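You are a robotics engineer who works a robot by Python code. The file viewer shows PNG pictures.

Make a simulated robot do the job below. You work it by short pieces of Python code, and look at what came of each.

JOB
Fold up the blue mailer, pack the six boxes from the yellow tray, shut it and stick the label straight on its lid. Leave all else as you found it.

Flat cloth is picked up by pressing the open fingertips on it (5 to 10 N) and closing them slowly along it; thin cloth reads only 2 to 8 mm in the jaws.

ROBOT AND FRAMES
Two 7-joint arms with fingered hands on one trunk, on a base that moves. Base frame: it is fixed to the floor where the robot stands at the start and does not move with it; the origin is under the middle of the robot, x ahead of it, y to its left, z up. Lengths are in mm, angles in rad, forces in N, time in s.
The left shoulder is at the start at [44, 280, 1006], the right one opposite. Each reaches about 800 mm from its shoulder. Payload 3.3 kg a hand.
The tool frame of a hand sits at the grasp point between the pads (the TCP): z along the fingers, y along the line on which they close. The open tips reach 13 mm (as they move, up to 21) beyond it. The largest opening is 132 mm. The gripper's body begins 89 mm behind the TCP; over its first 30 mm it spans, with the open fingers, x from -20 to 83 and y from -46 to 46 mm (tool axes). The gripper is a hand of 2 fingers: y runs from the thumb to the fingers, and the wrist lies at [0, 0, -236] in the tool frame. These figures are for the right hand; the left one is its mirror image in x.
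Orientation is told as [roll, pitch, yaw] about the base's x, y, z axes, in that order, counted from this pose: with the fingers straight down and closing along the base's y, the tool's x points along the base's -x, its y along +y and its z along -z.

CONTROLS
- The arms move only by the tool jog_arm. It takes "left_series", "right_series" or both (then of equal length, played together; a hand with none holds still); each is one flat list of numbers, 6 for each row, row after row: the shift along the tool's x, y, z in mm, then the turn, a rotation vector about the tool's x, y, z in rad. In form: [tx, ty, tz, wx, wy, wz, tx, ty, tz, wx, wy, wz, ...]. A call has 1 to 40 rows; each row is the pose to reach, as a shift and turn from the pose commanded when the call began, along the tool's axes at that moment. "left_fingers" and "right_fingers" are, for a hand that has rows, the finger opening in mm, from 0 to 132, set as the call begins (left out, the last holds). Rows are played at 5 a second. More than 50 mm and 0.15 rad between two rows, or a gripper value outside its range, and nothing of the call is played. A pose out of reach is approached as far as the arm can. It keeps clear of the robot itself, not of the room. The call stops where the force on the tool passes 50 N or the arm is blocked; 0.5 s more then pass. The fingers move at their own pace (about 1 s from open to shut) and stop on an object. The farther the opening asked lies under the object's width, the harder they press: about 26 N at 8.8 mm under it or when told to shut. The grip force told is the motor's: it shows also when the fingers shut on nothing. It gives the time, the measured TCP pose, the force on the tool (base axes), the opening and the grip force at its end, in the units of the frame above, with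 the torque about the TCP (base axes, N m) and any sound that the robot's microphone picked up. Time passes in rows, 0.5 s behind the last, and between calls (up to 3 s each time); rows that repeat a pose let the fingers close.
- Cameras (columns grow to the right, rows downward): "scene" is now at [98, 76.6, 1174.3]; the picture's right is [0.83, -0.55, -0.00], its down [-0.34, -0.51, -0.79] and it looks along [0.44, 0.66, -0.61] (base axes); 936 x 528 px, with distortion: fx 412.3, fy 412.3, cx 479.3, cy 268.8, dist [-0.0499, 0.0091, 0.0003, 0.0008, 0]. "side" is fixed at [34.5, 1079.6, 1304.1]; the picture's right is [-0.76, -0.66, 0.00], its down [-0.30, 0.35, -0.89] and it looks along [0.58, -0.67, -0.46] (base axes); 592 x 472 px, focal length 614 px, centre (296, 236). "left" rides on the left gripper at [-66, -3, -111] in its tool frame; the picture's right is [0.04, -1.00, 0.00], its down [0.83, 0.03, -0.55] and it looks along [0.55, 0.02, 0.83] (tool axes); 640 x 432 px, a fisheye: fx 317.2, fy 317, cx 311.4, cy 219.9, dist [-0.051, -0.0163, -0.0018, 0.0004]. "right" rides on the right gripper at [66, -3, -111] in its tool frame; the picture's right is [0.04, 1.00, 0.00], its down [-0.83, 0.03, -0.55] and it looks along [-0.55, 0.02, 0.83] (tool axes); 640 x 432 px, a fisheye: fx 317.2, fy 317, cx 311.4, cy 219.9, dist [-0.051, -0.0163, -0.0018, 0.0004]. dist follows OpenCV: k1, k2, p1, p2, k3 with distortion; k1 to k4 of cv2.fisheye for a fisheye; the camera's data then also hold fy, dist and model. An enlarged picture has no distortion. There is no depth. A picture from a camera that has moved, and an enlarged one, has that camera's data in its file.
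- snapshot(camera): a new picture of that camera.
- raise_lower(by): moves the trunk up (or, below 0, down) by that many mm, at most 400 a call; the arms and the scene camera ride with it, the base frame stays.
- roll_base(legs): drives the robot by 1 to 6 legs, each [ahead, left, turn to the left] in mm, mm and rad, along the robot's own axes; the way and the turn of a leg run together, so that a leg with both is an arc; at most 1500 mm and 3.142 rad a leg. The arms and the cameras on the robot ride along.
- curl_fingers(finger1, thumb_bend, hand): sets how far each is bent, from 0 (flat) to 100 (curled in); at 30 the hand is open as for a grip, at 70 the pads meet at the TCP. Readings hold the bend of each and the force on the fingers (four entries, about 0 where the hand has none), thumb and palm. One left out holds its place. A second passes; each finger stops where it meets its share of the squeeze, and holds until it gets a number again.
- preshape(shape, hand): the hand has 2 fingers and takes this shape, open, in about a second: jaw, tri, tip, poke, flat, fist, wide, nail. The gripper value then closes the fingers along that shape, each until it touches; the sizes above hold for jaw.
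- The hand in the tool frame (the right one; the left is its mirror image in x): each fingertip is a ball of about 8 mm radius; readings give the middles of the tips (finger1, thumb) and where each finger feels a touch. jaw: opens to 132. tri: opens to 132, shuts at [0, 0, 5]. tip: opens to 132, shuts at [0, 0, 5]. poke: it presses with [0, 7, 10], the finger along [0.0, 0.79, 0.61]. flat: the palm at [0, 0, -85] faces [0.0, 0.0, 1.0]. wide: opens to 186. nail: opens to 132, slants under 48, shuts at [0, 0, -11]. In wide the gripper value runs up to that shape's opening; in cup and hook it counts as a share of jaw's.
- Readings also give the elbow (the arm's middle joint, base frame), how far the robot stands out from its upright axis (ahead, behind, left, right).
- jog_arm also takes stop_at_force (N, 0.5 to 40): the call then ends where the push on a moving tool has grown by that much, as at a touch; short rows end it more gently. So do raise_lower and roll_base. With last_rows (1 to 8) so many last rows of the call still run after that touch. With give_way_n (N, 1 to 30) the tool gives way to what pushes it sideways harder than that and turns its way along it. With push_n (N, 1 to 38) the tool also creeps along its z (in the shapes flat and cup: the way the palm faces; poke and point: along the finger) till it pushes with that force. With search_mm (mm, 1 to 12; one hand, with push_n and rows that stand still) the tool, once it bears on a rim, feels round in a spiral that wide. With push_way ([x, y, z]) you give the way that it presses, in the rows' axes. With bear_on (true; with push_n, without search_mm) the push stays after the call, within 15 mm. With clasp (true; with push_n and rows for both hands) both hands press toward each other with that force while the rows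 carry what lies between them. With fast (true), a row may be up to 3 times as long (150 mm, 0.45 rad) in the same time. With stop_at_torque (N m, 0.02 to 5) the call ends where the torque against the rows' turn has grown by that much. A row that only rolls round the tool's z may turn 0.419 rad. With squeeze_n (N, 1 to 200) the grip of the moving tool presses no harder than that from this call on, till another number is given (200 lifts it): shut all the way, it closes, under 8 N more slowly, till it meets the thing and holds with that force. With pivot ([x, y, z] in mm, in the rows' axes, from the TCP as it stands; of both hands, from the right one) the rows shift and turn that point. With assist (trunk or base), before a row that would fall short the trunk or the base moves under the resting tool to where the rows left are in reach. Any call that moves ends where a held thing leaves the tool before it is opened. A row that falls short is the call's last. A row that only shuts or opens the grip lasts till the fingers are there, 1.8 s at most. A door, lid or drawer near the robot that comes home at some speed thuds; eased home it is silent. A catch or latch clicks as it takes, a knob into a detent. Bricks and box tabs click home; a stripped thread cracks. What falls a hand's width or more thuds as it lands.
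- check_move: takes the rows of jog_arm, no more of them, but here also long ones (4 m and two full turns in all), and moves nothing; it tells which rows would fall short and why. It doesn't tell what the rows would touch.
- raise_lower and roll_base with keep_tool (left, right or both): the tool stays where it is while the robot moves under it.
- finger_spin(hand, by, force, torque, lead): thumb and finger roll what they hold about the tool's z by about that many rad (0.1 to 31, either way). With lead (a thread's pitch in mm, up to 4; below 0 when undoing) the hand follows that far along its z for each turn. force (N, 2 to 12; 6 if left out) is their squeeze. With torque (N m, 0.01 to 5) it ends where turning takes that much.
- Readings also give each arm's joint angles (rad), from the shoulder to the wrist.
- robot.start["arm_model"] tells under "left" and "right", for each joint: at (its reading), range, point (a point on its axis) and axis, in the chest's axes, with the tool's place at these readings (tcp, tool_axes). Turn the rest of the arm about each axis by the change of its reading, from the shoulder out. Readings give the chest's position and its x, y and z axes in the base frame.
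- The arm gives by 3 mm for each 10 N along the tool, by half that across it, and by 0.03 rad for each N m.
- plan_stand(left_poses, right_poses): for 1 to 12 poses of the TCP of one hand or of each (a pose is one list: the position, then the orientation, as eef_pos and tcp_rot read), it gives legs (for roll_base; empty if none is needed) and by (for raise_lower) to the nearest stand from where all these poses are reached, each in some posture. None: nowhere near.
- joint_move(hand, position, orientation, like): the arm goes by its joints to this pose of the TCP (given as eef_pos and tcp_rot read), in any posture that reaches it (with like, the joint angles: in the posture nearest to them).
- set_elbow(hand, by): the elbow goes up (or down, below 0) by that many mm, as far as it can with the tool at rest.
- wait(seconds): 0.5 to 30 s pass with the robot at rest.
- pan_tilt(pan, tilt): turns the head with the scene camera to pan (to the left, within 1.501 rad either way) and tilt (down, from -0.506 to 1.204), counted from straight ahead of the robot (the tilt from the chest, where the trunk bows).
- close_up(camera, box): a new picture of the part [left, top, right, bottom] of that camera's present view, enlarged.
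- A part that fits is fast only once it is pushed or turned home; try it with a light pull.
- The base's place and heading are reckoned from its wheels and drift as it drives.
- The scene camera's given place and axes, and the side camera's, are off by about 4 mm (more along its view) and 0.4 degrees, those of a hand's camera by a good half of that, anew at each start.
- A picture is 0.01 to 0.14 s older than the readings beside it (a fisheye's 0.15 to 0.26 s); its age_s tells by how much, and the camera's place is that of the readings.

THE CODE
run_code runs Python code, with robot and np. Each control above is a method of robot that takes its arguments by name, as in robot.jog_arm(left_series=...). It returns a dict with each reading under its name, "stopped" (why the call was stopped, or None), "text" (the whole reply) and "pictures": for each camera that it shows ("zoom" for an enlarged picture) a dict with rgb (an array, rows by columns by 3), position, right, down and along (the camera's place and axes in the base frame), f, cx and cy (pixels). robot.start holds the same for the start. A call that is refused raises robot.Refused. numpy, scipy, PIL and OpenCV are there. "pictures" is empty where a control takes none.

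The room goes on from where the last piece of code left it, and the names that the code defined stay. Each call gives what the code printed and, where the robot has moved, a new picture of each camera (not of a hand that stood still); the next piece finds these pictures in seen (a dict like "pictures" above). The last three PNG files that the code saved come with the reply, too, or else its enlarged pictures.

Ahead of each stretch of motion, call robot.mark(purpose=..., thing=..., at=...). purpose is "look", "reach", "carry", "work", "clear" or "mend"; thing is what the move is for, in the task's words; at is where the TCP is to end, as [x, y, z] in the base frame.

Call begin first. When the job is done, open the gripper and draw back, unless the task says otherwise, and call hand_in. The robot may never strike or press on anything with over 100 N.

Request:
begin()

```text
The code runs in /workdir/runs/start0.
time_s: 0.0
left_eef_pos: [187.5, 713.8, 915.7]
left_tcp_rot: [-0.001, 0.002, 0.0]
left_force: [0.3, 0.3, 0.9]
left_moment: [-0.01, 0.01, 0.02]
left_gripper_width: 132.1
left_grip_force: 0.0
left_shape: jaw
left_bend: [30.0, 30.0]
left_finger forces: [0.0, 0.0, 0.0, 0.0, 0.1, 0.0]
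left_fingertips: [[-0.2, 74.4, 5.1], [-0.2, -75.0, 4.8]]
left_joint angles: [2.953, 0.585, 1.78, 1.283, 0.511, 1.183, -2.485]
left_elbow: [118.9, 463.5, 1221.2]
right_eef_pos: [281.3, 42.2, 1042.2]
right_tcp_rot: [-0.001, 0.0, 0.002]
right_force: [0.2, -0.4, -0.4]
right_moment: [-0.05, 0.01, -0.01]
right_gripper_width: 132.0
right_grip_force: 0.1
right_shape: jaw
right_bend: [30.0, 30.0]
right_finger forces: [0.0, 0.0, 0.0, 0.0, 0.0, 0.0]
right_fingertips: [[0.2, 74.0, 5.1], [0.3, -73.8, 5.2]]
right_joint angles: [2.608, -0.319, -2.059, 0.911, 1.422, 2.005, -2.248]
right_elbow: [219.2, -166.1, 1212.5]
trunk travel left (down, up): [-289.0, 472.0]
robot x, y, heading: [0.7, -1.5, -0.001]
stands out: [389.0, 280.0, 797.0, 343.0]
chest position: [27.4, 2.4, 1007.1]
chest axes: [[0.993, -0.0004, -0.1178], [0.0, 1.0, -0.003], [0.1178, 0.003, 0.993]]
head pan, tilt: [0.986, 0.651]
at 0 s; pictures: scene, right, left, side
```

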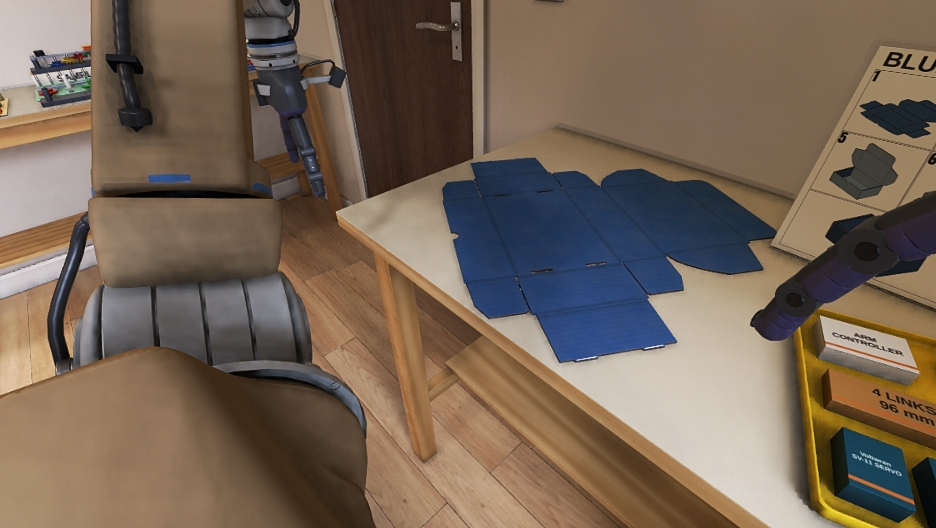

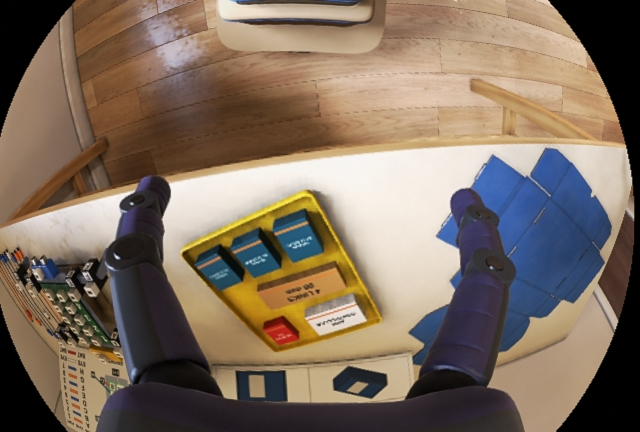

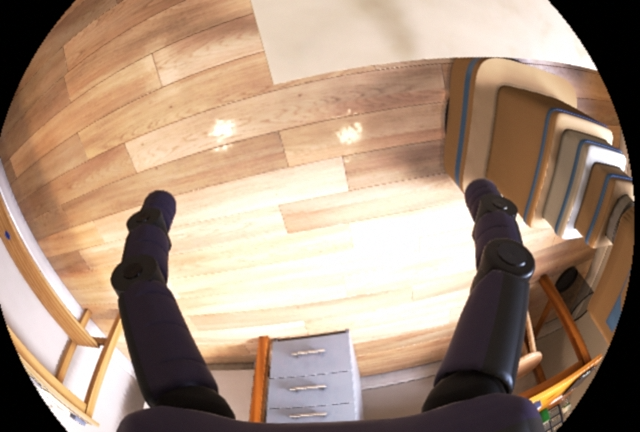

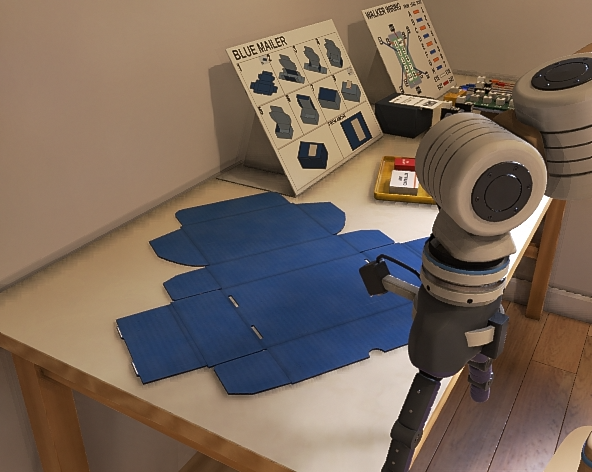

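```python
import pickle
print(robot.start.keys())
print({k:(v if k!='rgb' else v.shape) for k,v in robot.start['pictures']['scene'].items()})
print(robot.start['arm_model'])
r=robot.close_up(camera='side', box=[220,10,400,200])
print(r['text'])
```

```text
dict_keys(['stopped', 'text', 'time_s', 'left_eef_pos', 'left_tcp_rot', 'left_force', 'left_moment', 'left_gripper_width', 'left_grip_force', 'left_shape', 'left_bend', 'left_finger forces', 'left_fingertips', 'left_joint angles', 'left_elbow', 'right_eef_pos', 'right_tcp_rot', 'right_force', 'right_moment', 'right_gripper_width', 'right_grip_force', 'right_shape', 'right_bend', 'right_finger forces', 'right_fingertips', 'right_joint angles', 'right_elbow', 'trunk travel left (down, up)', 'robot x, y, heading', 'stands out', 'chest position', 'chest axes', 'head pan, tilt', 'pictures', 'arm_model'])
{'position': array([  98. ,   76.6, 1174.3]), 'right': array([ 8.337e-01, -5.522e-01, -8.000e-04]), 'down': array([-0.3368, -0.5073, -0.7933]), 'along': array([ 0.4377,  0.6616, -0.6089]), 'f': 412.3, 'cx': 479.3, 'cy': 268.8, 'fy': 412.3, 'dist': array([-0.0499,  0.0091,  0.0003,  0.0008,  0.    ]), 'model': 'radial', 'age_s': 0.023, 'rgb': (528, 936, 3)}
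{'left': {'at': [2.95257, 0.58434, 1.78058, 1.28334, 0.51103, 1.18333, -2.48465], 'range': [[-1.15192, 2.96706], [-0.40143, 2.56563], [-2.56563, 2.56563], [0.03491, 2.51327], [-1.46608, 1.46608], [-2.00713, 2.00713], [-3.00197, 3.00197]], 'point': [[16.9, 211.2, 1.3], [16.9, 277.2, 1.5], [30.4, 325.2, 73.3], [64.7, 460.3, 224.6], [96.6, 654.7, 190.0], [139.5, 706.8, 168.5], [146.1, 707.0, 113.9]], 'axis': [[0.0004, -1.0, -0.003], [-0.9827, -0.0009, 0.1851], [-0.1542, -0.5493, -0.8213], [-0.9825, 0.1732, 0.0686], [-0.1182, -0.2949, -0.9482], [-0.7865, 0.6107, -0.0919], [-0.1196, -0.0046, 0.9928]], 'slides': [False, False, False, False, False, False, False], 'tcp': [167.8, 707.8, -66.1], 'tool_axes': [[-0.9928, 0.0, -0.1196], [-0.0006, 1.0, 0.0046], [0.1196, 0.0046, -0.9928]]}, 'right': {'at': [2.60822, -0.32009, -2.05931, 0.91106, 1.42209, 2.00486, -2.24729], 'range': [[-1.15192, 2.96706], [-0.40143, 2.56563], [-2.56563, 2.56563], [0.03491, 2.51327], [-1.46608, 1.46608], [-2.00713, 2.00713], [-3.00197, 3.00197]], 'point': [[17.1, -217.2, 0.0], [17.1, -283.2, -0.2], [59.0, -255.9, 71.5], [164.4, -168.5, 225.1], [270.1, -6.8, 276.9], [216.8, 33.3, 300.7], [223.4, 33.6, 246.1]], 'axis': [[0.0004, -1.0, -0.003], [0.8626, 0.0018, -0.506], [0.4802, 0.3123, 0.8197], [-0.8365, 0.4442, 0.3207], [0.2176, -0.2679, 0.9386], [-0.6213, -0.7796, -0.0785], [0.1191, 0.005, -0.9929]], 'slides': [False, False, False, False, False, False, False], 'tcp': [245.0, 34.5, 66.0], 'tool_axes': [[-0.9929, 0.0002, -0.1191], [-0.0004, 1.0, 0.005], [0.1191, 0.005, -0.9929]]}}
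2.48 times; it has an f, cx and cy of its own
at 0 s; pictures: 002_zoom.png
```

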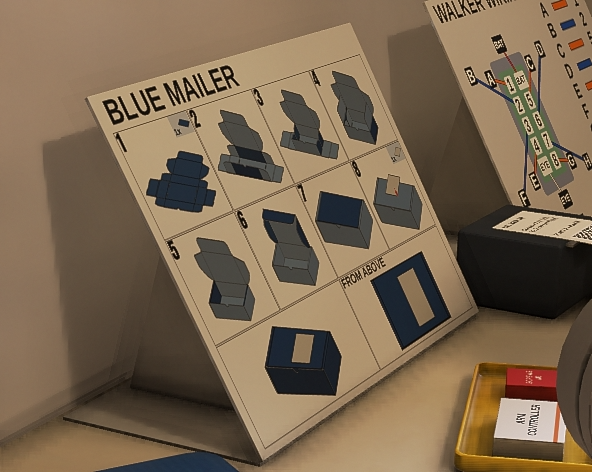

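```python
from PIL import Image
import cv2, os
def zoom(cam, box, name=None):
    r=robot.close_up(camera=cam, box=box)
    p=r['pictures']['zoom']
    if name: Image.fromarray(p['rgb']).save(name)
    return p
a=zoom('side',[240,30,320,110]);b=zoom('side',[290,25,370,105]);c=zoom('side',[265,75,345,155]);d=zoom('side',[310,70,390,150])
im=np.vstack([np.hstack([a['rgb'],b['rgb']]),np.hstack([c['rgb'],d['rgb']])])
Image.fromarray(im).save('a.png')
e=zoom('side',[360,60,520,210],'b.png')
```

```text
at 0 s; pictures: a.png, b.png
```

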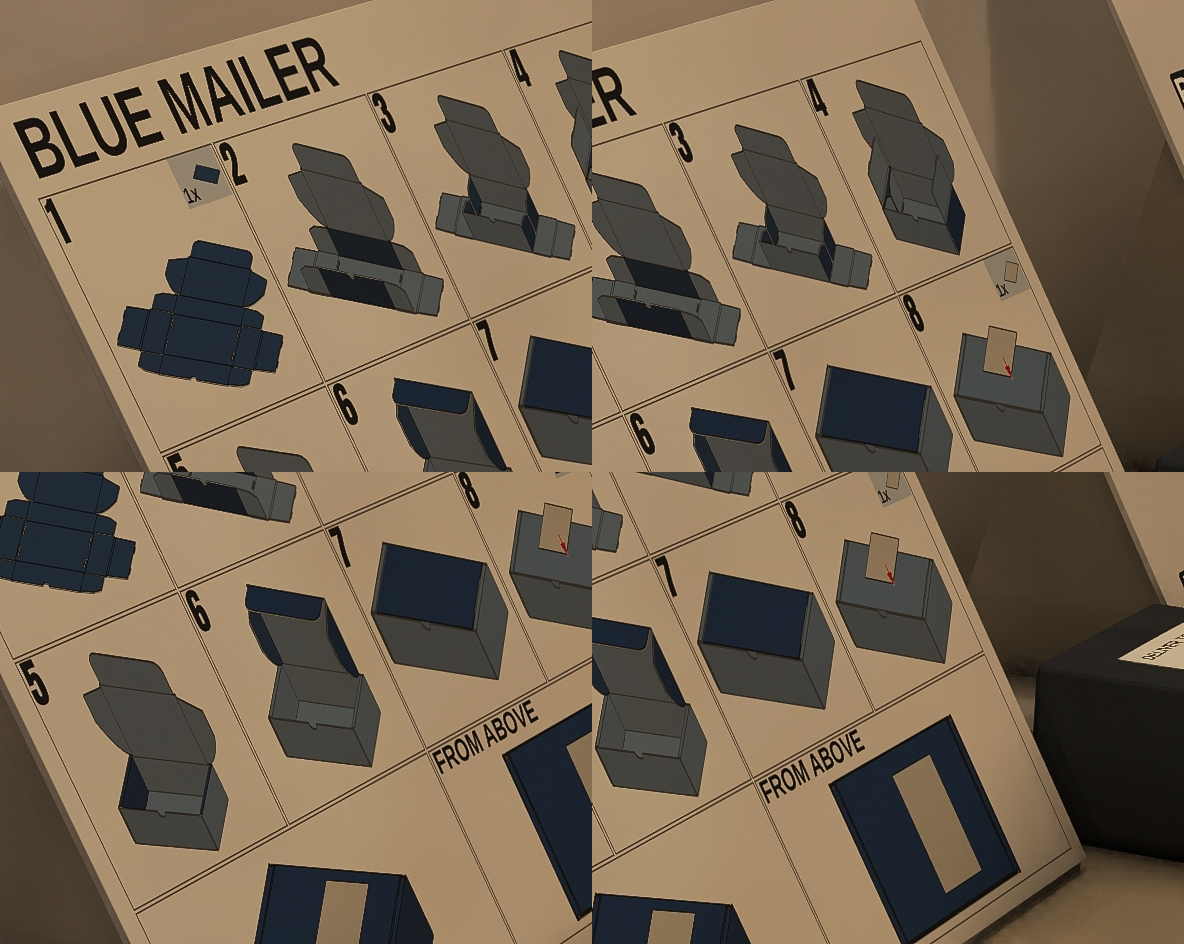

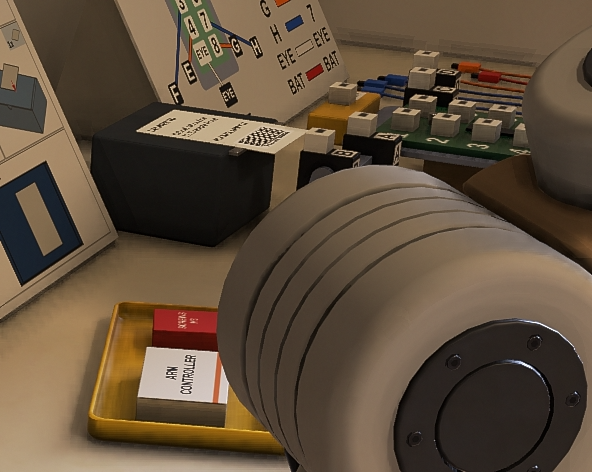

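```python
from scipy.spatial.transform import Rotation as Rot
def ray(p,u,v):
    m=p.get('model',None); fx=p['f']; fy=p.get('fy',fx)
    K=np.array([[fx,0,p['cx']],[0,fy,p['cy']],[0,0,1.]])
    pt=np.array([[[u,v]]],float)
    if m=='radial': x,y=cv2.undistortPoints(pt,K,np.array(p['dist'],float))[0,0]
    elif m=='fisheye':
        xd,yd=(u-p['cx'])/fx,(v-p['cy'])/fy; thd=np.hypot(xd,yd); k=p['dist']; th=thd
        for i in range(20):
            f_=th*(1+k[0]*th**2+k[1]*th**4+k[2]*th**6+k[3]*th**8)-thd
            th-=f_/(1+3*k[0]*th**2+5*k[1]*th**4+7*k[2]*th**6+9*k[3]*th**8)
        s=np.sin(th)/max(thd,1e-9)
        d=xd*s*p['right']+yd*s*p['down']+np.cos(th)*p['along']
        return np.array(p['position'],float),d/np.linalg.norm(d)
    else: x,y=(u-p['cx'])/fx,(v-p['cy'])/fy
    d=x*p['right']+y*p['down']+p['along']
    return np.array(p['position'],float),d/np.linalg.norm(d)
def proj(p,P):
    P=np.atleast_2d(np.array(P,float))-p['position']
    X=P@p['right'];Y=P@p['down'];Z=P@p['along']
    m=p.get('model',None); fx=p['f']; fy=p.get('fy',fx)
    if m=='fisheye':
        r=np.hypot(X,Y); th=np.arctan2(r,Z);k=p['dist']
        thd=th*(1+k[0]*th**2+k[1]*th**4+k[2]*th**6+k[3]*th**8)
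        x=X/np.maximum(r,1e-9)*thd;y=Y/np.maximum(r,1e-9)*thd
    else:
        Z=np.where(Z>1,Z,np.nan)
        x=X/Z;y=Y/Z
        if m=='radial':
            k=p['dist'];r2=x*x+y*y;g=1+k[0]*r2+k[1]*r2**2+k[4]*r2**3
            x,y=x*g+2*k[2]*x*y+k[3]*(r2+2*x*x), y*g+k[2]*(r2+2*y*y)+2*k[3]*x*y
    return np.stack([x*fx+p['cx'],y*fy+p['cy']],1)
def onz(p,u,v,z):
    o,d=ray(p,u,v); return o+d*(z-o[2])/d[2]
def tri(*obs):
    A=np.zeros((3,3));b=np.zeros(3);R=[]
    for p,u,v in obs:
        o,d=ray(p,u,v);M=np.eye(3)-np.outer(d,d);A+=M;b+=M@o;R.append((o,M))
    X=np.linalg.solve(A,b)
    return X,[round(float(np.linalg.norm(M@(X-o))),1) for o,M in R]
np.set_printoptions(precision=1,suppress=True,linewidth=160)
S0=robot.start['pictures']
print({k:S0[k].get('model') for k in S0})
z1=zoom('scene',[430,140,790,380],'a.png')
z2=zoom('side',[100,170,440,420],'b.png')
print({k:v for k,v in z1.items() if k!='rgb'}, z1['rgb'].shape)
for k in ['scene','side']:
    pass
print(tri((S0['scene'],336,212),(S0['side'],0,0)))
```

```text
{'scene': 'radial', 'right': 'fisheye', 'left': 'fisheye', 'side': None}
{'position': array([  98. ,   76.6, 1174.3]), 'right': array([ 0.8, -0.6, -0. ]), 'down': array([-0.3, -0.5, -0.8]), 'along': array([ 0.4,  0.7, -0.6]), 'f': 876.9, 'cx': 180.4, 'cy': 282.4, 'age_s': 0.023} (526, 936, 3)
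(array([ 303.8,  820.3, 1046.4]), [251.1, 251.1])
at 0 s; pictures: a.png, b.png
```

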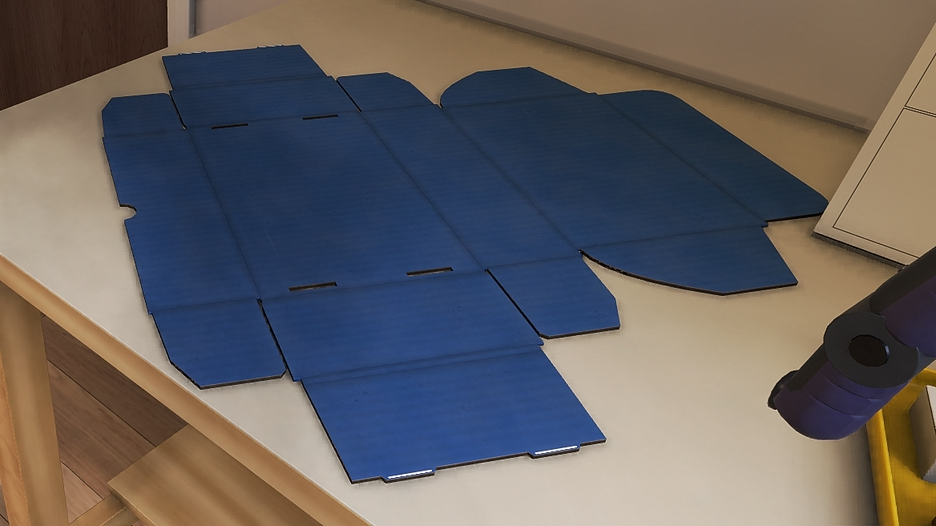

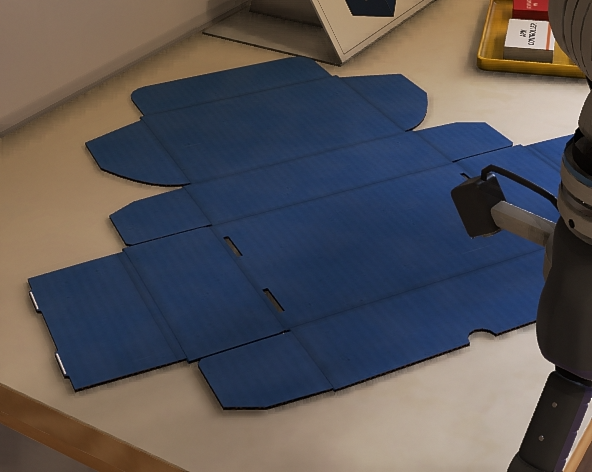

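```python
for a,b in [((162,56),(77,389)),((301,44),(28,278)),((168,93),(199,362)),((797,283),(401,74)),((529,67),(85,142)),((541,336),(512,144)),((619,326),(484,122)),((387,72),(110,215)),((112,97),(265,407)),((814,235),(339,66))]:
    print(tri((z1,*a),(z2,*b)))
```

```text
(array([536. , 775.4, 820.5]), [3.8, 3.8])
(array([669.7, 721.9, 820.5]), [3.9, 3.9])
(array([495.5, 702.4, 820. ]), [4.1, 4.1])
(array([683.3, 233.4, 821.9]), [3.2, 3.2])
(array([816.5, 555.8, 821.4]), [3.1, 3.1])
(array([502.3, 292.2, 821.5]), [2.2, 2.2])
(array([548.8, 271.3, 822. ]), [2.6, 2.6])
(array([693.6, 622.9, 821.3]), [3.6, 3.6])
(array([433.1, 705.4, 825.8]), [11.0, 11.0])
(array([752.7, 256.9, 819.6]), [3.7, 3.7])
at 0 s; pictures: none, as the robot has not moved
```

```python
def ortho(p,z,x0,x1,y0,y1,s=1.0,grid=50):
    # image: up=+x, left=+y
    xs=np.arange(x1,x0,-1/s);ys=np.arange(y1,y0,-1/s)
    X,Y=np.meshgrid(xs,ys,indexing='ij')
    uv=proj(p,np.stack([X.ravel(),Y.ravel(),np.full(X.size,z)],1))
    uv=np.nan_to_num(uv,nan=-10).astype(np.float32)
    im=cv2.remap(p['rgb'],uv[:,0].reshape(X.shape),uv[:,1].reshape(X.shape),cv2.INTER_CUBIC)
    im=np.ascontiguousarray(im)
    if grid:
        for x in range(int(np.ceil(x0/grid))*grid,int(x1),grid):
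            r=int((x1-x)*s); cv2.line(im,(0,r),(12,r),(255,255,0),1); cv2.putText(im,str(x),(14,r+4),0,0.4,(255,255,0),1)
            for y in range(int(np.ceil(y0/grid))*grid,int(y1),grid):
                cv2.circle(im,(int((y1-y)*s),r),1,(255,80,80),-1)
        for y in range(int(np.ceil(y0/grid))*grid,int(y1),grid):
            c=int((y1-y)*s); cv2.line(im,(c,0),(c,12),(255,255,0),1); cv2.putText(im,str(y),(c-12,24),0,0.4,(255,255,0),1)
    return im
def save(im,n): Image.fromarray(im).save(n)
def gam(im,g=0.6): return (255*(im/255.)**g).astype(np.uint8)
save(gam(ortho(z1,821,230,900,150,850,1.5)),'a.png')
save(gam(ortho(z2,821,230,900,150,850,1.5)),'b.png')
save(gam(ortho(S0['right'],821,150,900,-500,850,0.9)),'c.png')
```

```text
at 0 s; pictures: a.png, b.png, c.png
```

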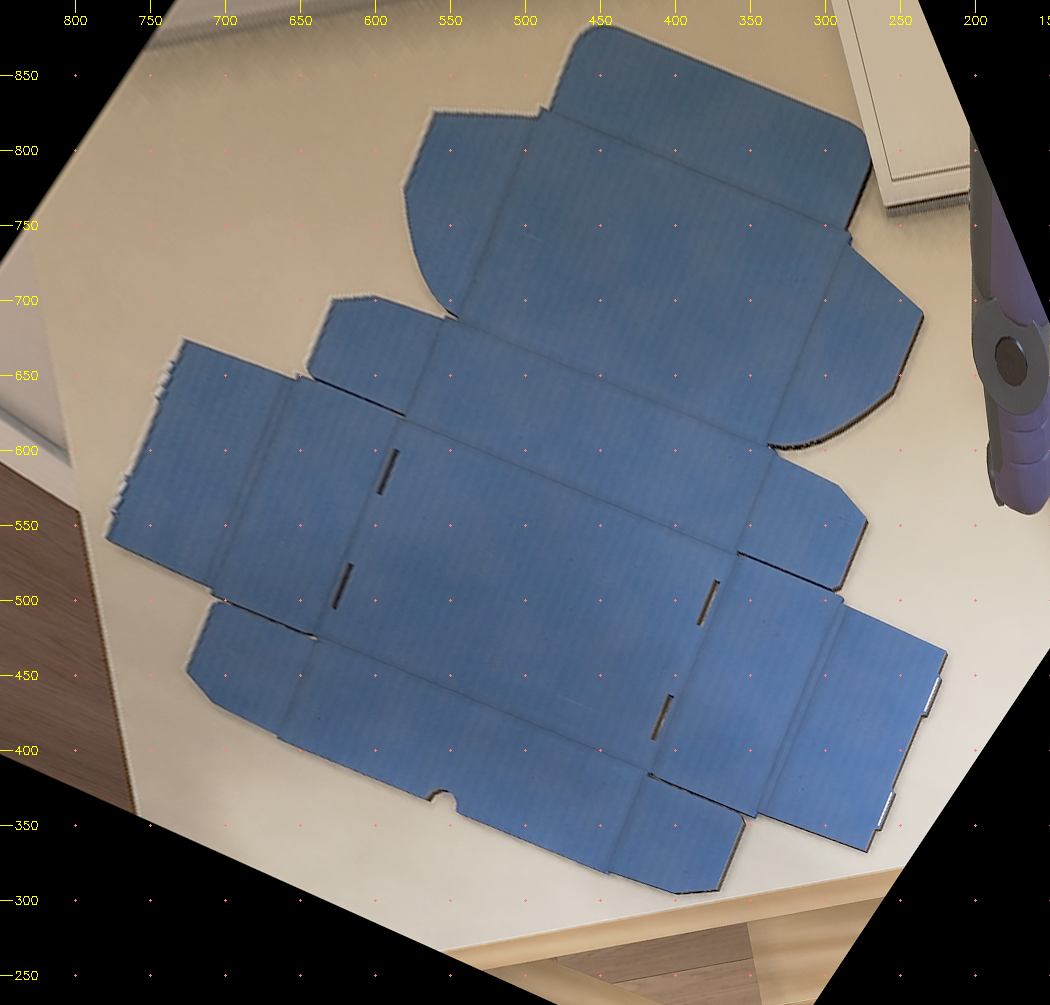

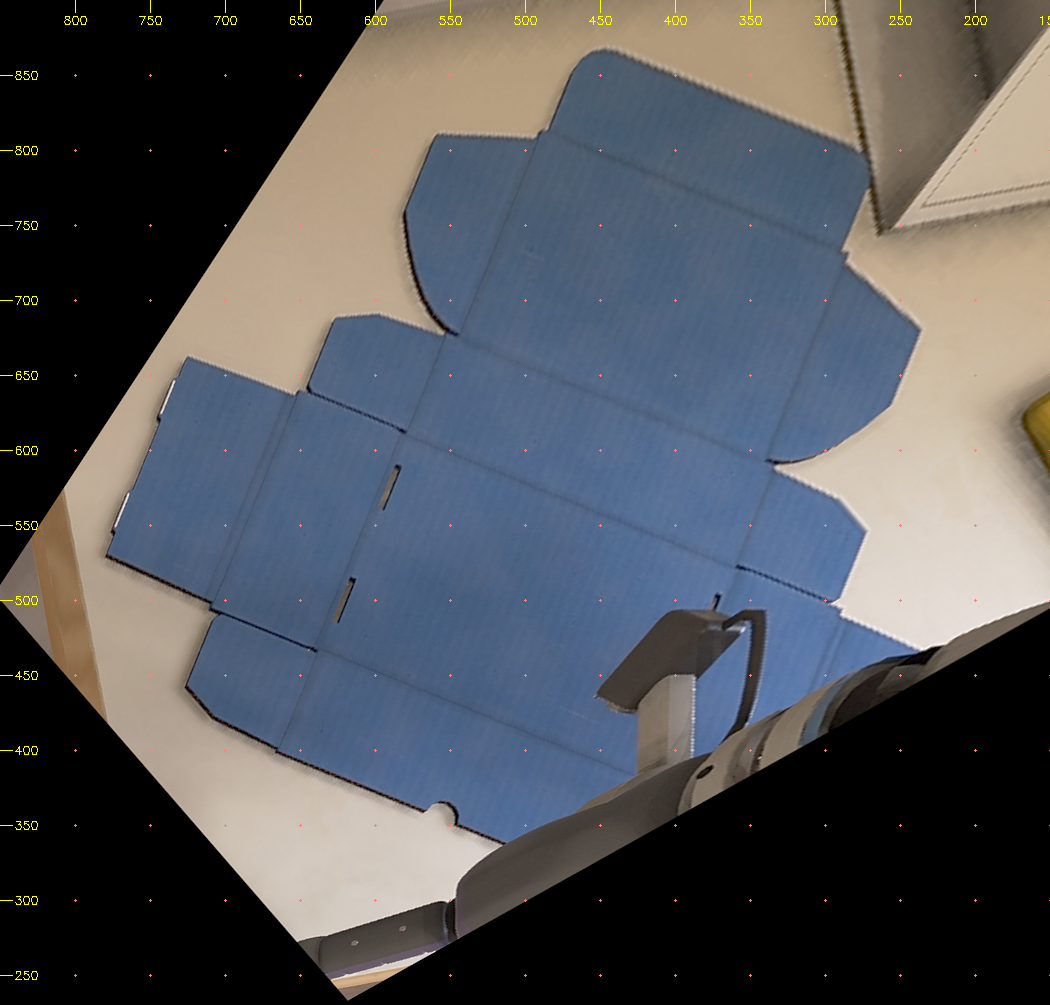

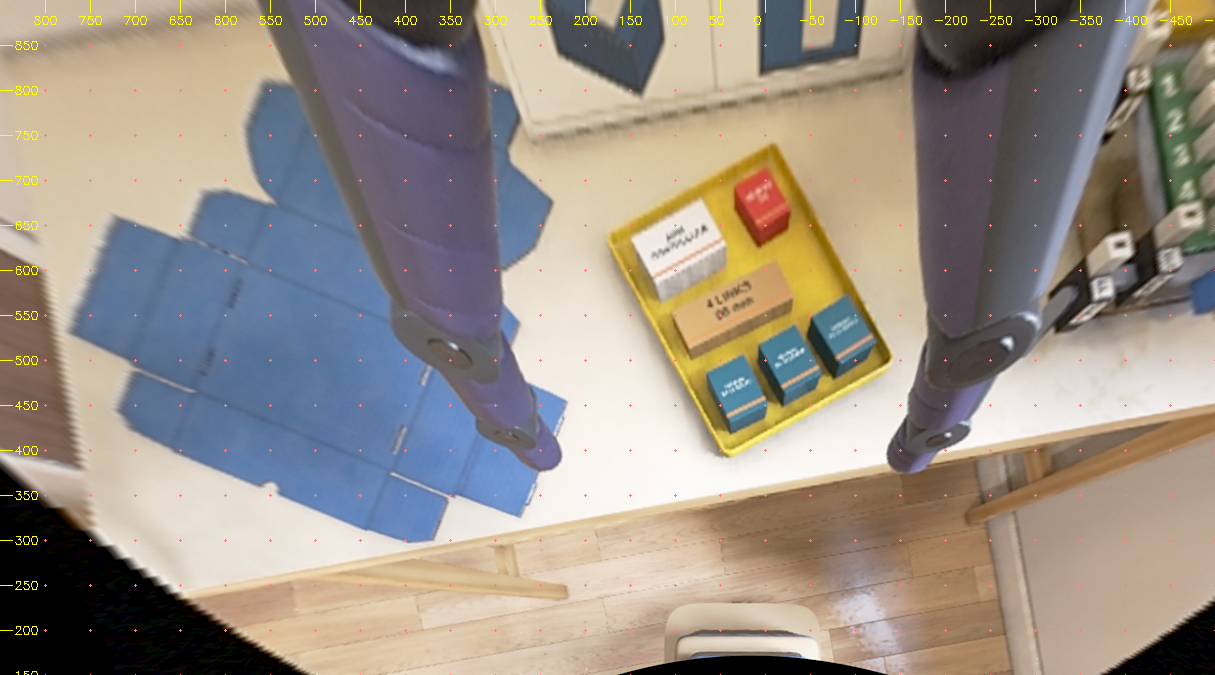

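```python
a=zoom('scene',[730,250,890,350]); save(gam(a['rgb']),'a.png')
b=zoom('scene',[540,300,700,380]); save(gam(b['rgb']),'b.png')
c=zoom('side',[340,230,540,472]); save(gam(c['rgb']),'c.png')
```

```text
at 0 s; pictures: a.png, b.png, c.png
```

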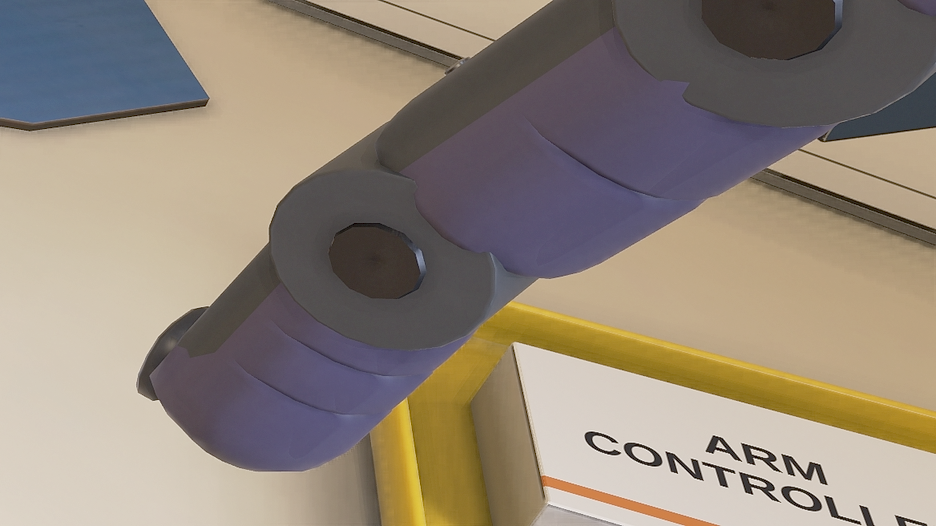

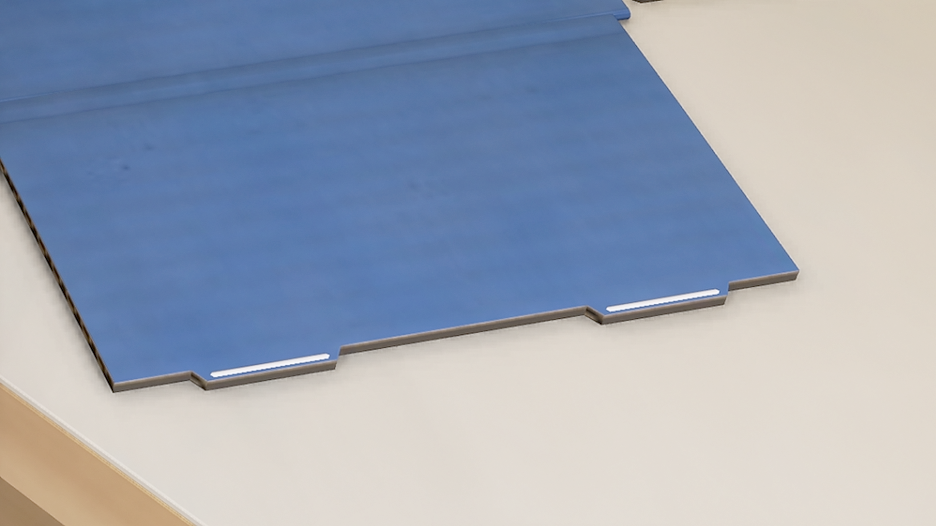

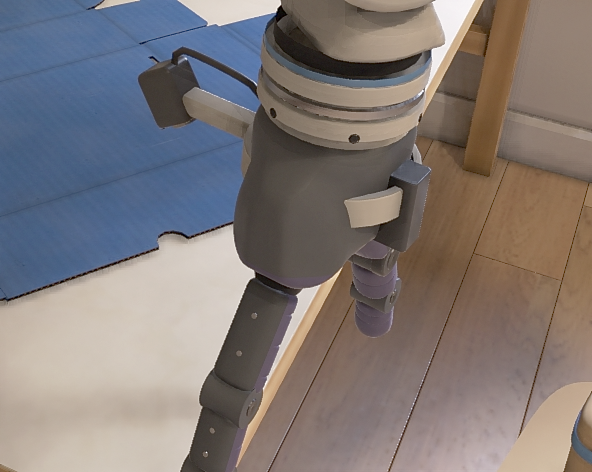

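```python
a=zoom('left',[90,170,230,310]); save(gam(a['rgb']),'a.png')
b=zoom('right',[170,180,400,360]); save(gam(b['rgb'],0.8),'b.png')
c=zoom('scene',[220,0,400,220]); save(gam(c['rgb']),'c.png')
```

```text
at 0 s; pictures: a.png, b.png, c.png
```

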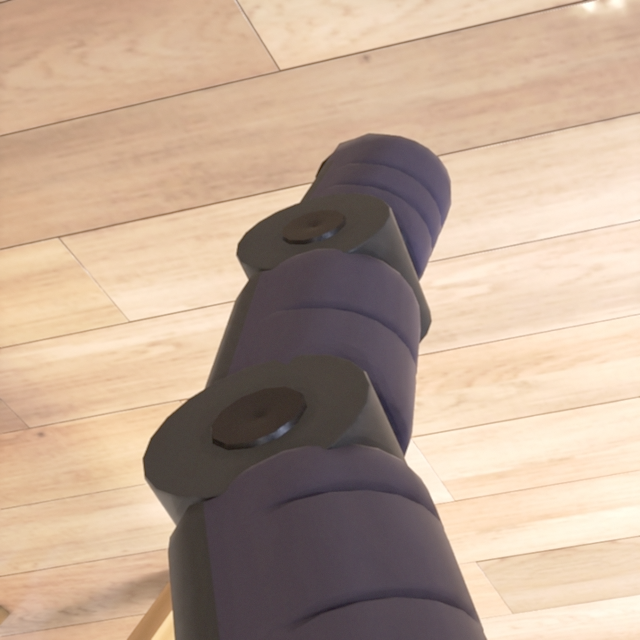

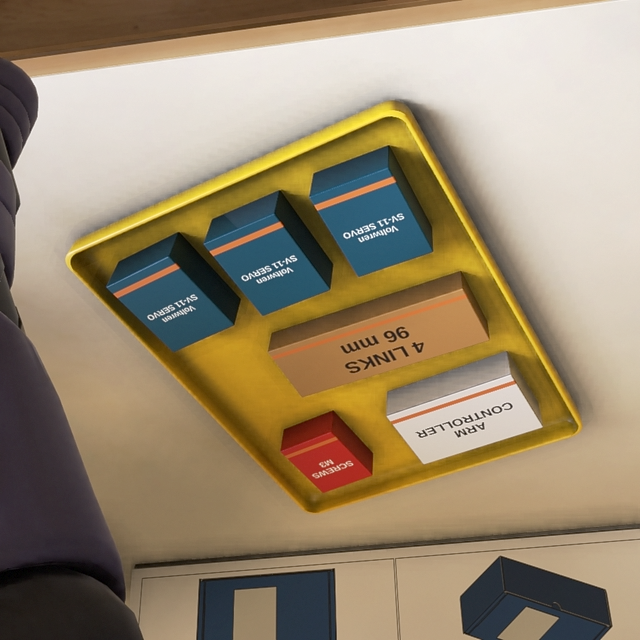

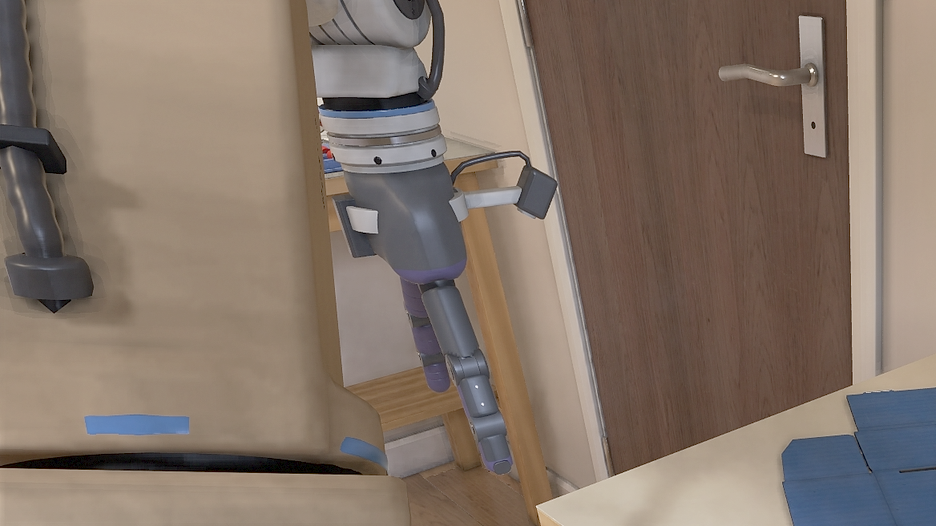

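```python
a=zoom('right',[190,0,410,110]); save(gam(a['rgb'],0.8),'a.png')
b=zoom('left',[420,30,640,270]); save(gam(b['rgb'],0.8),'b.png')
c=zoom('scene',[330,200,830,528]); save(gam(c['rgb']),'c.png')
for z in [0,100,200,300]:
    print(z,onz(S0['right'],218,40,z),onz(S0['right'],300,52,z),onz(S0['right'],384,42,z),'|',onz(S0['left'],447,62,z),onz(S0['left'],443,130,z),onz(S0['left'],450,175,z))
print('leg foot',onz(S0['scene'],425,460,0))
print('table corner',onz(S0['scene'],337,212,818),onz(S0['left'],274,84,818))
```

```text
0 [ 213.2 -299.5    0. ] [270.8   0.2   0. ] [206.5 297.   -0. ] | [190.7 254.2   0. ] [-63.6 251.3   0. ] [-244.8  195.6    0. ]
100 [ 213.4 -270.1  100. ] [266.    3.6 100. ] [207.3 274.6 100. ] | [196.8 298.8 100. ] [-32.7 296.1 100. ] [-196.2  245.8  100. ]
200 [ 213.6 -240.7  200. ] [261.3   6.9 200. ] [208.1 252.2 200. ] | [202.9 343.3 200. ] [ -1.8 341.  200. ] [-147.7  296.1  200. ]
300 [ 213.9 -211.3  300. ] [256.5  10.3 300. ] [208.9 229.8 300. ] | [209.  387.9 300. ] [ 29.2 385.8 300. ] [-99.1 346.4 300. ]
leg foot [299.8 672.1   0. ]
table corner [237.  737.1 818. ] [222.5 736.5 818. ]
at 0 s; pictures: a.png, b.png, c.png
```

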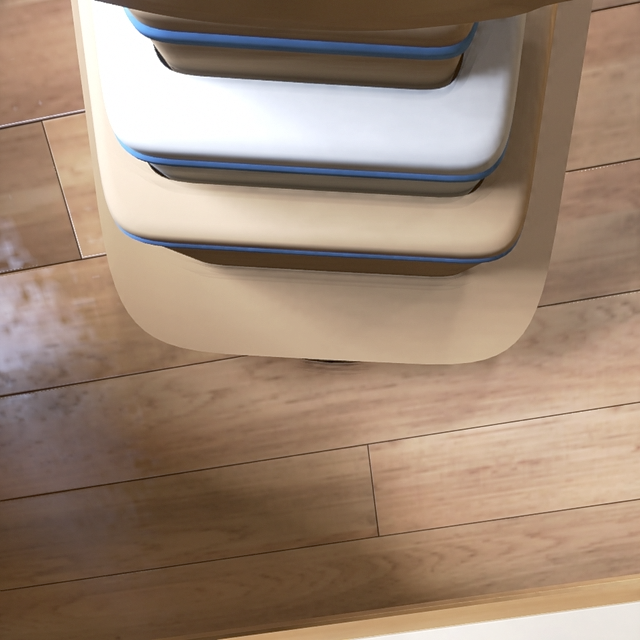

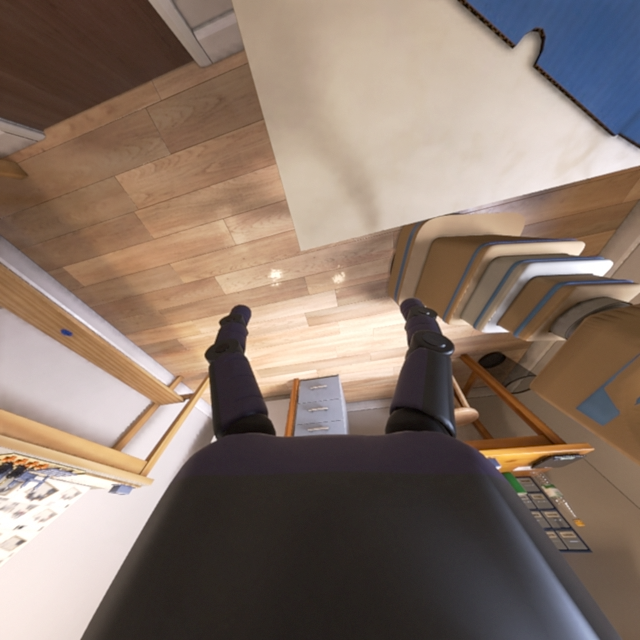

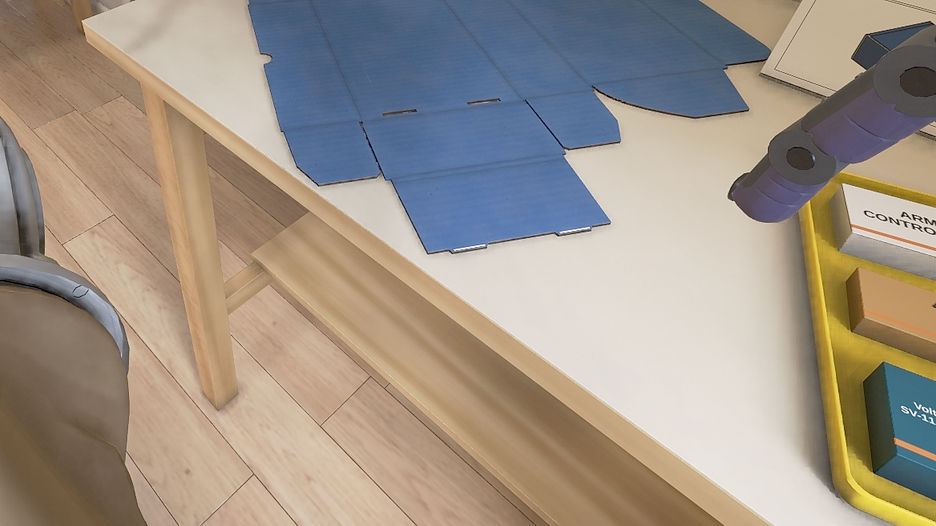

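```python
from scipy.optimize import least_squares
AM=robot.start['arm_model']
R0=np.diag([-1.,1,-1])
def rpy2R(r): return Rot.from_euler('xyz',r).as_matrix()@R0
def R2rpy(R): return Rot.from_matrix(R@R0.T).as_euler('xyz')
def rotm(a,t):
    a=np.asarray(a,float);a=a/np.linalg.norm(a);K=np.array([[0,-a[2],a[1]],[a[2],0,-a[0]],[-a[1],a[0],0]])
    return np.eye(3)+np.sin(t)*K+(1-np.cos(t))*K@K
def fk(h,q,full=False):
    m=AM[h];R=np.eye(3);t=np.zeros(3);pts=[]
    for i in range(7):
        p=np.array(m['point'][i]);Ri=rotm(m['axis'][i],q[i]-m['at'][i])
        pts.append(R@p+t)
        t=R@(p-Ri@p)+t;R=R@Ri
    P=R@np.array(m['tcp'])+t;Rt=R@np.array(m['tool_axes']).T
    return (P,Rt,np.array(pts)) if full else (P,Rt)
for h in ['left','right']:
    P,Rt,pts=fk(h,np.zeros(7),True);print(h,P,'\n',pts,'\n',Rt.round(2))
st=robot.start
Cp=np.array(st['chest position']);CA=np.array(st['chest axes']).T
for h in ['left','right']:
    P,Rt=fk(h,st[h+'_joint angles']);print(CA@P+Cp,st[h+'_eef_pos'],R2rpy(CA@Rt).round(3).tolist())
def ik(h,P,R,q0,w=0.0):
    lo,hi=np.array(AM[h]['range']).T;mid=(lo+hi)/2
    def f(q):
        p,r=fk(h,q)
        return np.r_[(p-P),200*Rot.from_matrix(r@R.T).as_rotvec(),w*((q-mid)/(hi-lo)*2)**3]
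    s=least_squares(f,np.clip(q0,lo+1e-3,hi-1e-3),bounds=(lo,hi),max_nfev=60)
    return s.x,np.linalg.norm(s.fun[:6]),np.min(np.minimum(s.x-lo,hi-s.x))
```

```text
left [  19.   279.6 -794.8] 
 [[  16.9  211.2    1.3]
 [  16.8  277.2    1.5]
 [  17.1  277.4  -85.9]
 [  46.   278.  -289.6]
 [  18.2  278.6 -487.7]
 [  18.4  278.8 -558.5]
 [  18.6  279.  -613.5]] 
 [[-0.  1.  0.]
 [ 1.  0.  0.]
 [ 0.  0. -1.]]
right [  19.5 -280.8 -796.6] 
 [[  17.1 -217.2    0. ]
 [  17.1 -283.2   -0.2]
 [  17.5 -282.9  -87.6]
 [  46.4 -282.3 -291.3]
 [  18.7 -281.8 -489.4]
 [  18.9 -281.5 -560.2]
 [  19.  -281.3 -615.2]] 
 [[-0.  1.  0.]
 [ 1.  0.  0.]
 [ 0.  0. -1.]]
[186.  710.1 919.5] [187.5, 713.8, 915.7] [0.002, -0.002, 0.0]
[ 278.6   36.8 1043.9] [281.3, 42.2, 1042.2] [0.003, -0.001, -0.0]
at 0 s; pictures: none, as the robot has not moved
```

```python
import time
def toolR(zdir,ydir):
    z=np.array(zdir,float);z/=np.linalg.norm(z);y=np.array(ydir,float);y-=z*(y@z);y/=np.linalg.norm(y)
    return np.stack([np.cross(y,z),y,z],1)
rng=np.random.default_rng(0)
def best_ik(h,P,R,Cp,CA,n=5):
    Pc=CA.T@(np.array(P,float)-Cp);Rc=CA.T@R;best=None
    lo,hi=np.array(AM[h]['range']).T
    for k in range(n):
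        q0=np.array([0.6,0.6,0,1.3,0,0,0])+rng.normal(0,0.7,7)*(k>0)
        q,e,m=ik(h,Pc,Rc,q0,w=3.0)
        sc=m-e*0.1*(e>1)
        if best is None or sc>best[0]: best=(sc,q,e,m)
    return best
t=time.time()
CA0=rotm([0,1,0],0.118)
s=np.sin;c=np.cos;d2r=np.pi/180
tests=[([270,0,825],[s(25*d2r),0,-c(25*d2r)],[1,0,0]),([430,0,825],[0,0,-1],[1,0,0]),([580,-130,825],[0,.4,-1],[0,1,0]),([430,-280,825],[0,.45,-1],[0,1,0]),([430,-100,980],[0,0,-1],[0,1,0]),([430,110,850],[0,0,-1],[0,1,0]),([500,0,1080],[1,0,-1],[1,0,0])]
for H in [1007,1100,1200,1300,1400]:
    print(H)
    for P,z,y in tests:
        b=best_ik('right',P,toolR(z,y),np.array([27,0,H]),CA0,3)
        print('   ',P,np.round(b[1],2).tolist(),round(b[2],1),round(b[3],2))
print(time.time()-t)
```

```text
1007
    [270, 0, 825] [-0.03, -0.4, -0.65, 2.51, -0.89, -2.01, 1.1] 103.0 0.0
    [430, 0, 825] [2.24, -0.36, -2.09, 1.0, -1.24, 0.81, 2.93] 0.2 0.04
    [580, -130, 825] [1.6, -0.11, 0.55, 0.28, -0.84, -1.81, -0.7] 0.1 0.2
    [430, -280, 825] [2.25, 0.85, -2.04, 1.66, -1.15, 0.64, 0.91] 0.0 0.31
    [430, -100, 980] [2.71, -0.2, -2.45, 1.17, -0.98, 1.32, 1.3] 0.2 0.12
    [430, 110, 850] [2.35, -0.4, -2.11, 1.08, -0.83, 0.84, 1.74] 46.6 0.0
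    [500, 0, 1080] [1.61, -0.4, -0.6, 1.34, 0.22, -2.01, 0.51] 50.1 0.0
1100
    [270, 0, 825] [0.54, 0.04, -1.27, 2.29, 0.0, -2.01, 1.26] 58.2 0.0
    [430, 0, 825] [2.17, -0.37, -2.35, 1.21, -0.76, 0.73, -3.0] 0.2 0.0
    [580, -130, 825] [1.84, -0.02, -2.46, 0.55, -0.65, 1.07, 1.1] 0.2 0.11
    [430, -280, 825] [1.93, 0.9, -1.93, 1.66, -1.09, 0.43, 0.84] 0.0 0.38
    [430, -100, 980] [2.48, -0.04, -2.17, 1.38, -1.11, 0.89, 1.38] 0.1 0.35
    [430, 110, 850] [2.0, -0.4, -1.9, 0.99, -1.14, 0.44, 1.49] 45.1 0.0
    [500, 0, 1080] [1.29, -0.33, -0.68, 1.62, 0.0, -2.01, 0.74] 37.4 0.0
1200
    [270, 0, 825] [0.55, -0.0, -1.41, 2.02, 0.0, -2.01, 1.4] 3.8 0.0
    [430, 0, 825] [0.77, -0.39, -0.64, 1.15, 0.38, -1.91, 0.36] 0.1 0.02
    [580, -130, 825] [1.56, -0.08, -2.57, 0.31, -0.42, 1.06, 1.2] 3.1 0.0
    [430, -280, 825] [1.58, 0.86, -1.79, 1.52, -1.01, 0.28, 0.68] 0.0 0.46
    [430, -100, 980] [0.64, -0.23, -0.38, 1.81, 0.0, -2.01, -1.13] 104.6 0.0
    [430, 110, 850] [1.62, -0.4, -1.72, 0.83, -1.25, 0.02, 1.25] 47.3 0.0
    [500, 0, 1080] [1.1, -0.23, -0.85, 1.73, 0.01, -2.01, 0.87] 8.0 0.0
1300
    [270, 0, 825] [0.54, 0.05, -1.53, 1.75, -0.06, -1.69, 1.59] 0.0 0.31
    [430, 0, 825] [0.9, -0.35, -0.5, 0.61, -0.78, -1.4, 1.36] 0.1 0.05
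    [580, -130, 825] [1.14, -0.15, 0.35, 0.21, -0.0, -1.13, -1.63] 23.3 0.17
    [430, -280, 825] [1.27, 0.74, -1.66, 1.21, -0.93, 0.22, 0.46] 0.0 0.53
    [430, -100, 980] [0.62, -0.22, -0.39, 1.6, 0.0, -2.01, -1.13] 45.1 0.0
    [430, 110, 850] [0.93, -0.4, -0.73, 0.68, -0.9, -1.18, 0.13] 49.1 0.0
    [500, 0, 1080] [1.01, -0.08, -1.14, 1.72, 0.25, -1.85, 0.89] 0.1 0.16
1400
    [270, 0, 825] [0.42, -0.02, -1.65, 1.3, 0.53, -1.3, 1.14] 0.0 0.38
    [430, 0, 825] [0.82, -0.4, -0.55, 0.31, -0.17, -1.04, 0.81] 17.5 0.0
    [580, -130, 825] [0.97, -0.15, 0.37, 0.2, 0.0, -0.86, -1.7] 61.2 0.17
    [430, -280, 825] [1.07, 0.44, -1.72, 0.59, -0.8, 0.42, 0.22] 0.1 0.56
    [430, -100, 980] [0.61, -0.16, -0.56, 1.38, 0.41, -1.91, -1.39] 0.1 0.1
    [430, 110, 850] [0.78, -0.4, -0.82, 0.54, -0.44, -1.0, -0.27] 62.2 0.0
    [500, 0, 1080] [0.9, -0.0, -1.25, 1.6, 0.04, -1.6, 1.21] 0.0 0.4
16.34019947052002
at 0 s; pictures: none, as the robot has not moved
```

```python
ST={}
def upd(r):
    for k,v in r.items():
        if k not in('pictures','text'): ST[k]=v
    return r
upd(robot.start)
robot.mark(purpose='reach',thing='blue mailer',at=[480,520,900])
r=upd(robot.raise_lower(by=260)); print(r['stopped'],r['chest position'],r['chest axes'])
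r=upd(robot.roll_base(legs=[[64,378,0.182]]))
print(r['stopped'])
r=upd(robot.pan_tilt(pan=-0.15,tilt=0.8))
print(r['text'])
```

```text
None [4.6, 3.9, 1263.9] [[0.9999, 0.0, -0.0135], [0.0, 1.0, -0.0031], [0.0135, 0.0031, 0.9999]]
None
time_s: 8.3
left_eef_pos: [89.4, 1122.3, 1175.3]
left_tcp_rot: [-0.001, 0.002, 0.178]
left_force: [0.0, -0.3, -0.1]
left_moment: [-0.01, 0.0, 0.0]
left_gripper_width: 132.1
left_grip_force: 0.0
left_shape: jaw
left_bend: [30.0, 30.0]
left_finger forces: [0.1, 0.1, 0.0, 0.0, 0.0, 0.1]
left_fingertips: [[-0.2, 74.4, 5.1], [-0.2, -75.0, 4.8]]
left_joint angles: [2.717, 0.684, 1.67, 1.04, 1.127, 1.157, -1.967]
left_elbow: [55.6, 885.1, 1451.1]
right_eef_pos: [300.3, 475.9, 1302.3]
right_tcp_rot: [-0.003, 0.004, 0.179]
right_force: [-0.6, -0.5, -0.4]
right_moment: [0.0, 0.01, 0.02]
right_gripper_width: 132.0
right_grip_force: 0.1
right_shape: jaw
right_bend: [30.0, 30.0]
right_finger forces: [0.0, 0.0, 0.0, 0.1, 0.0, 0.0]
right_fingertips: [[0.2, 74.0, 5.1], [0.3, -73.8, 5.2]]
right_joint angles: [2.623, -0.332, -2.339, 0.913, 1.215, 1.751, -2.662]
right_elbow: [232.9, 251.2, 1486.6]
trunk travel left (down, up): [-546.0, 215.0]
robot x, y, heading: [30.0, 388.1, 0.174]
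stands out: [363.0, 283.0, 797.0, 343.0]
chest position: [35.8, 390.4, 1264.6]
chest axes: [[0.984, 0.1775, -0.0135], [-0.1775, 0.9841, -0.003], [0.0128, 0.0054, 0.9999]]
head pan, tilt: [-0.148, 0.801]
at 8 s; pictures: scene, right, left, side
```

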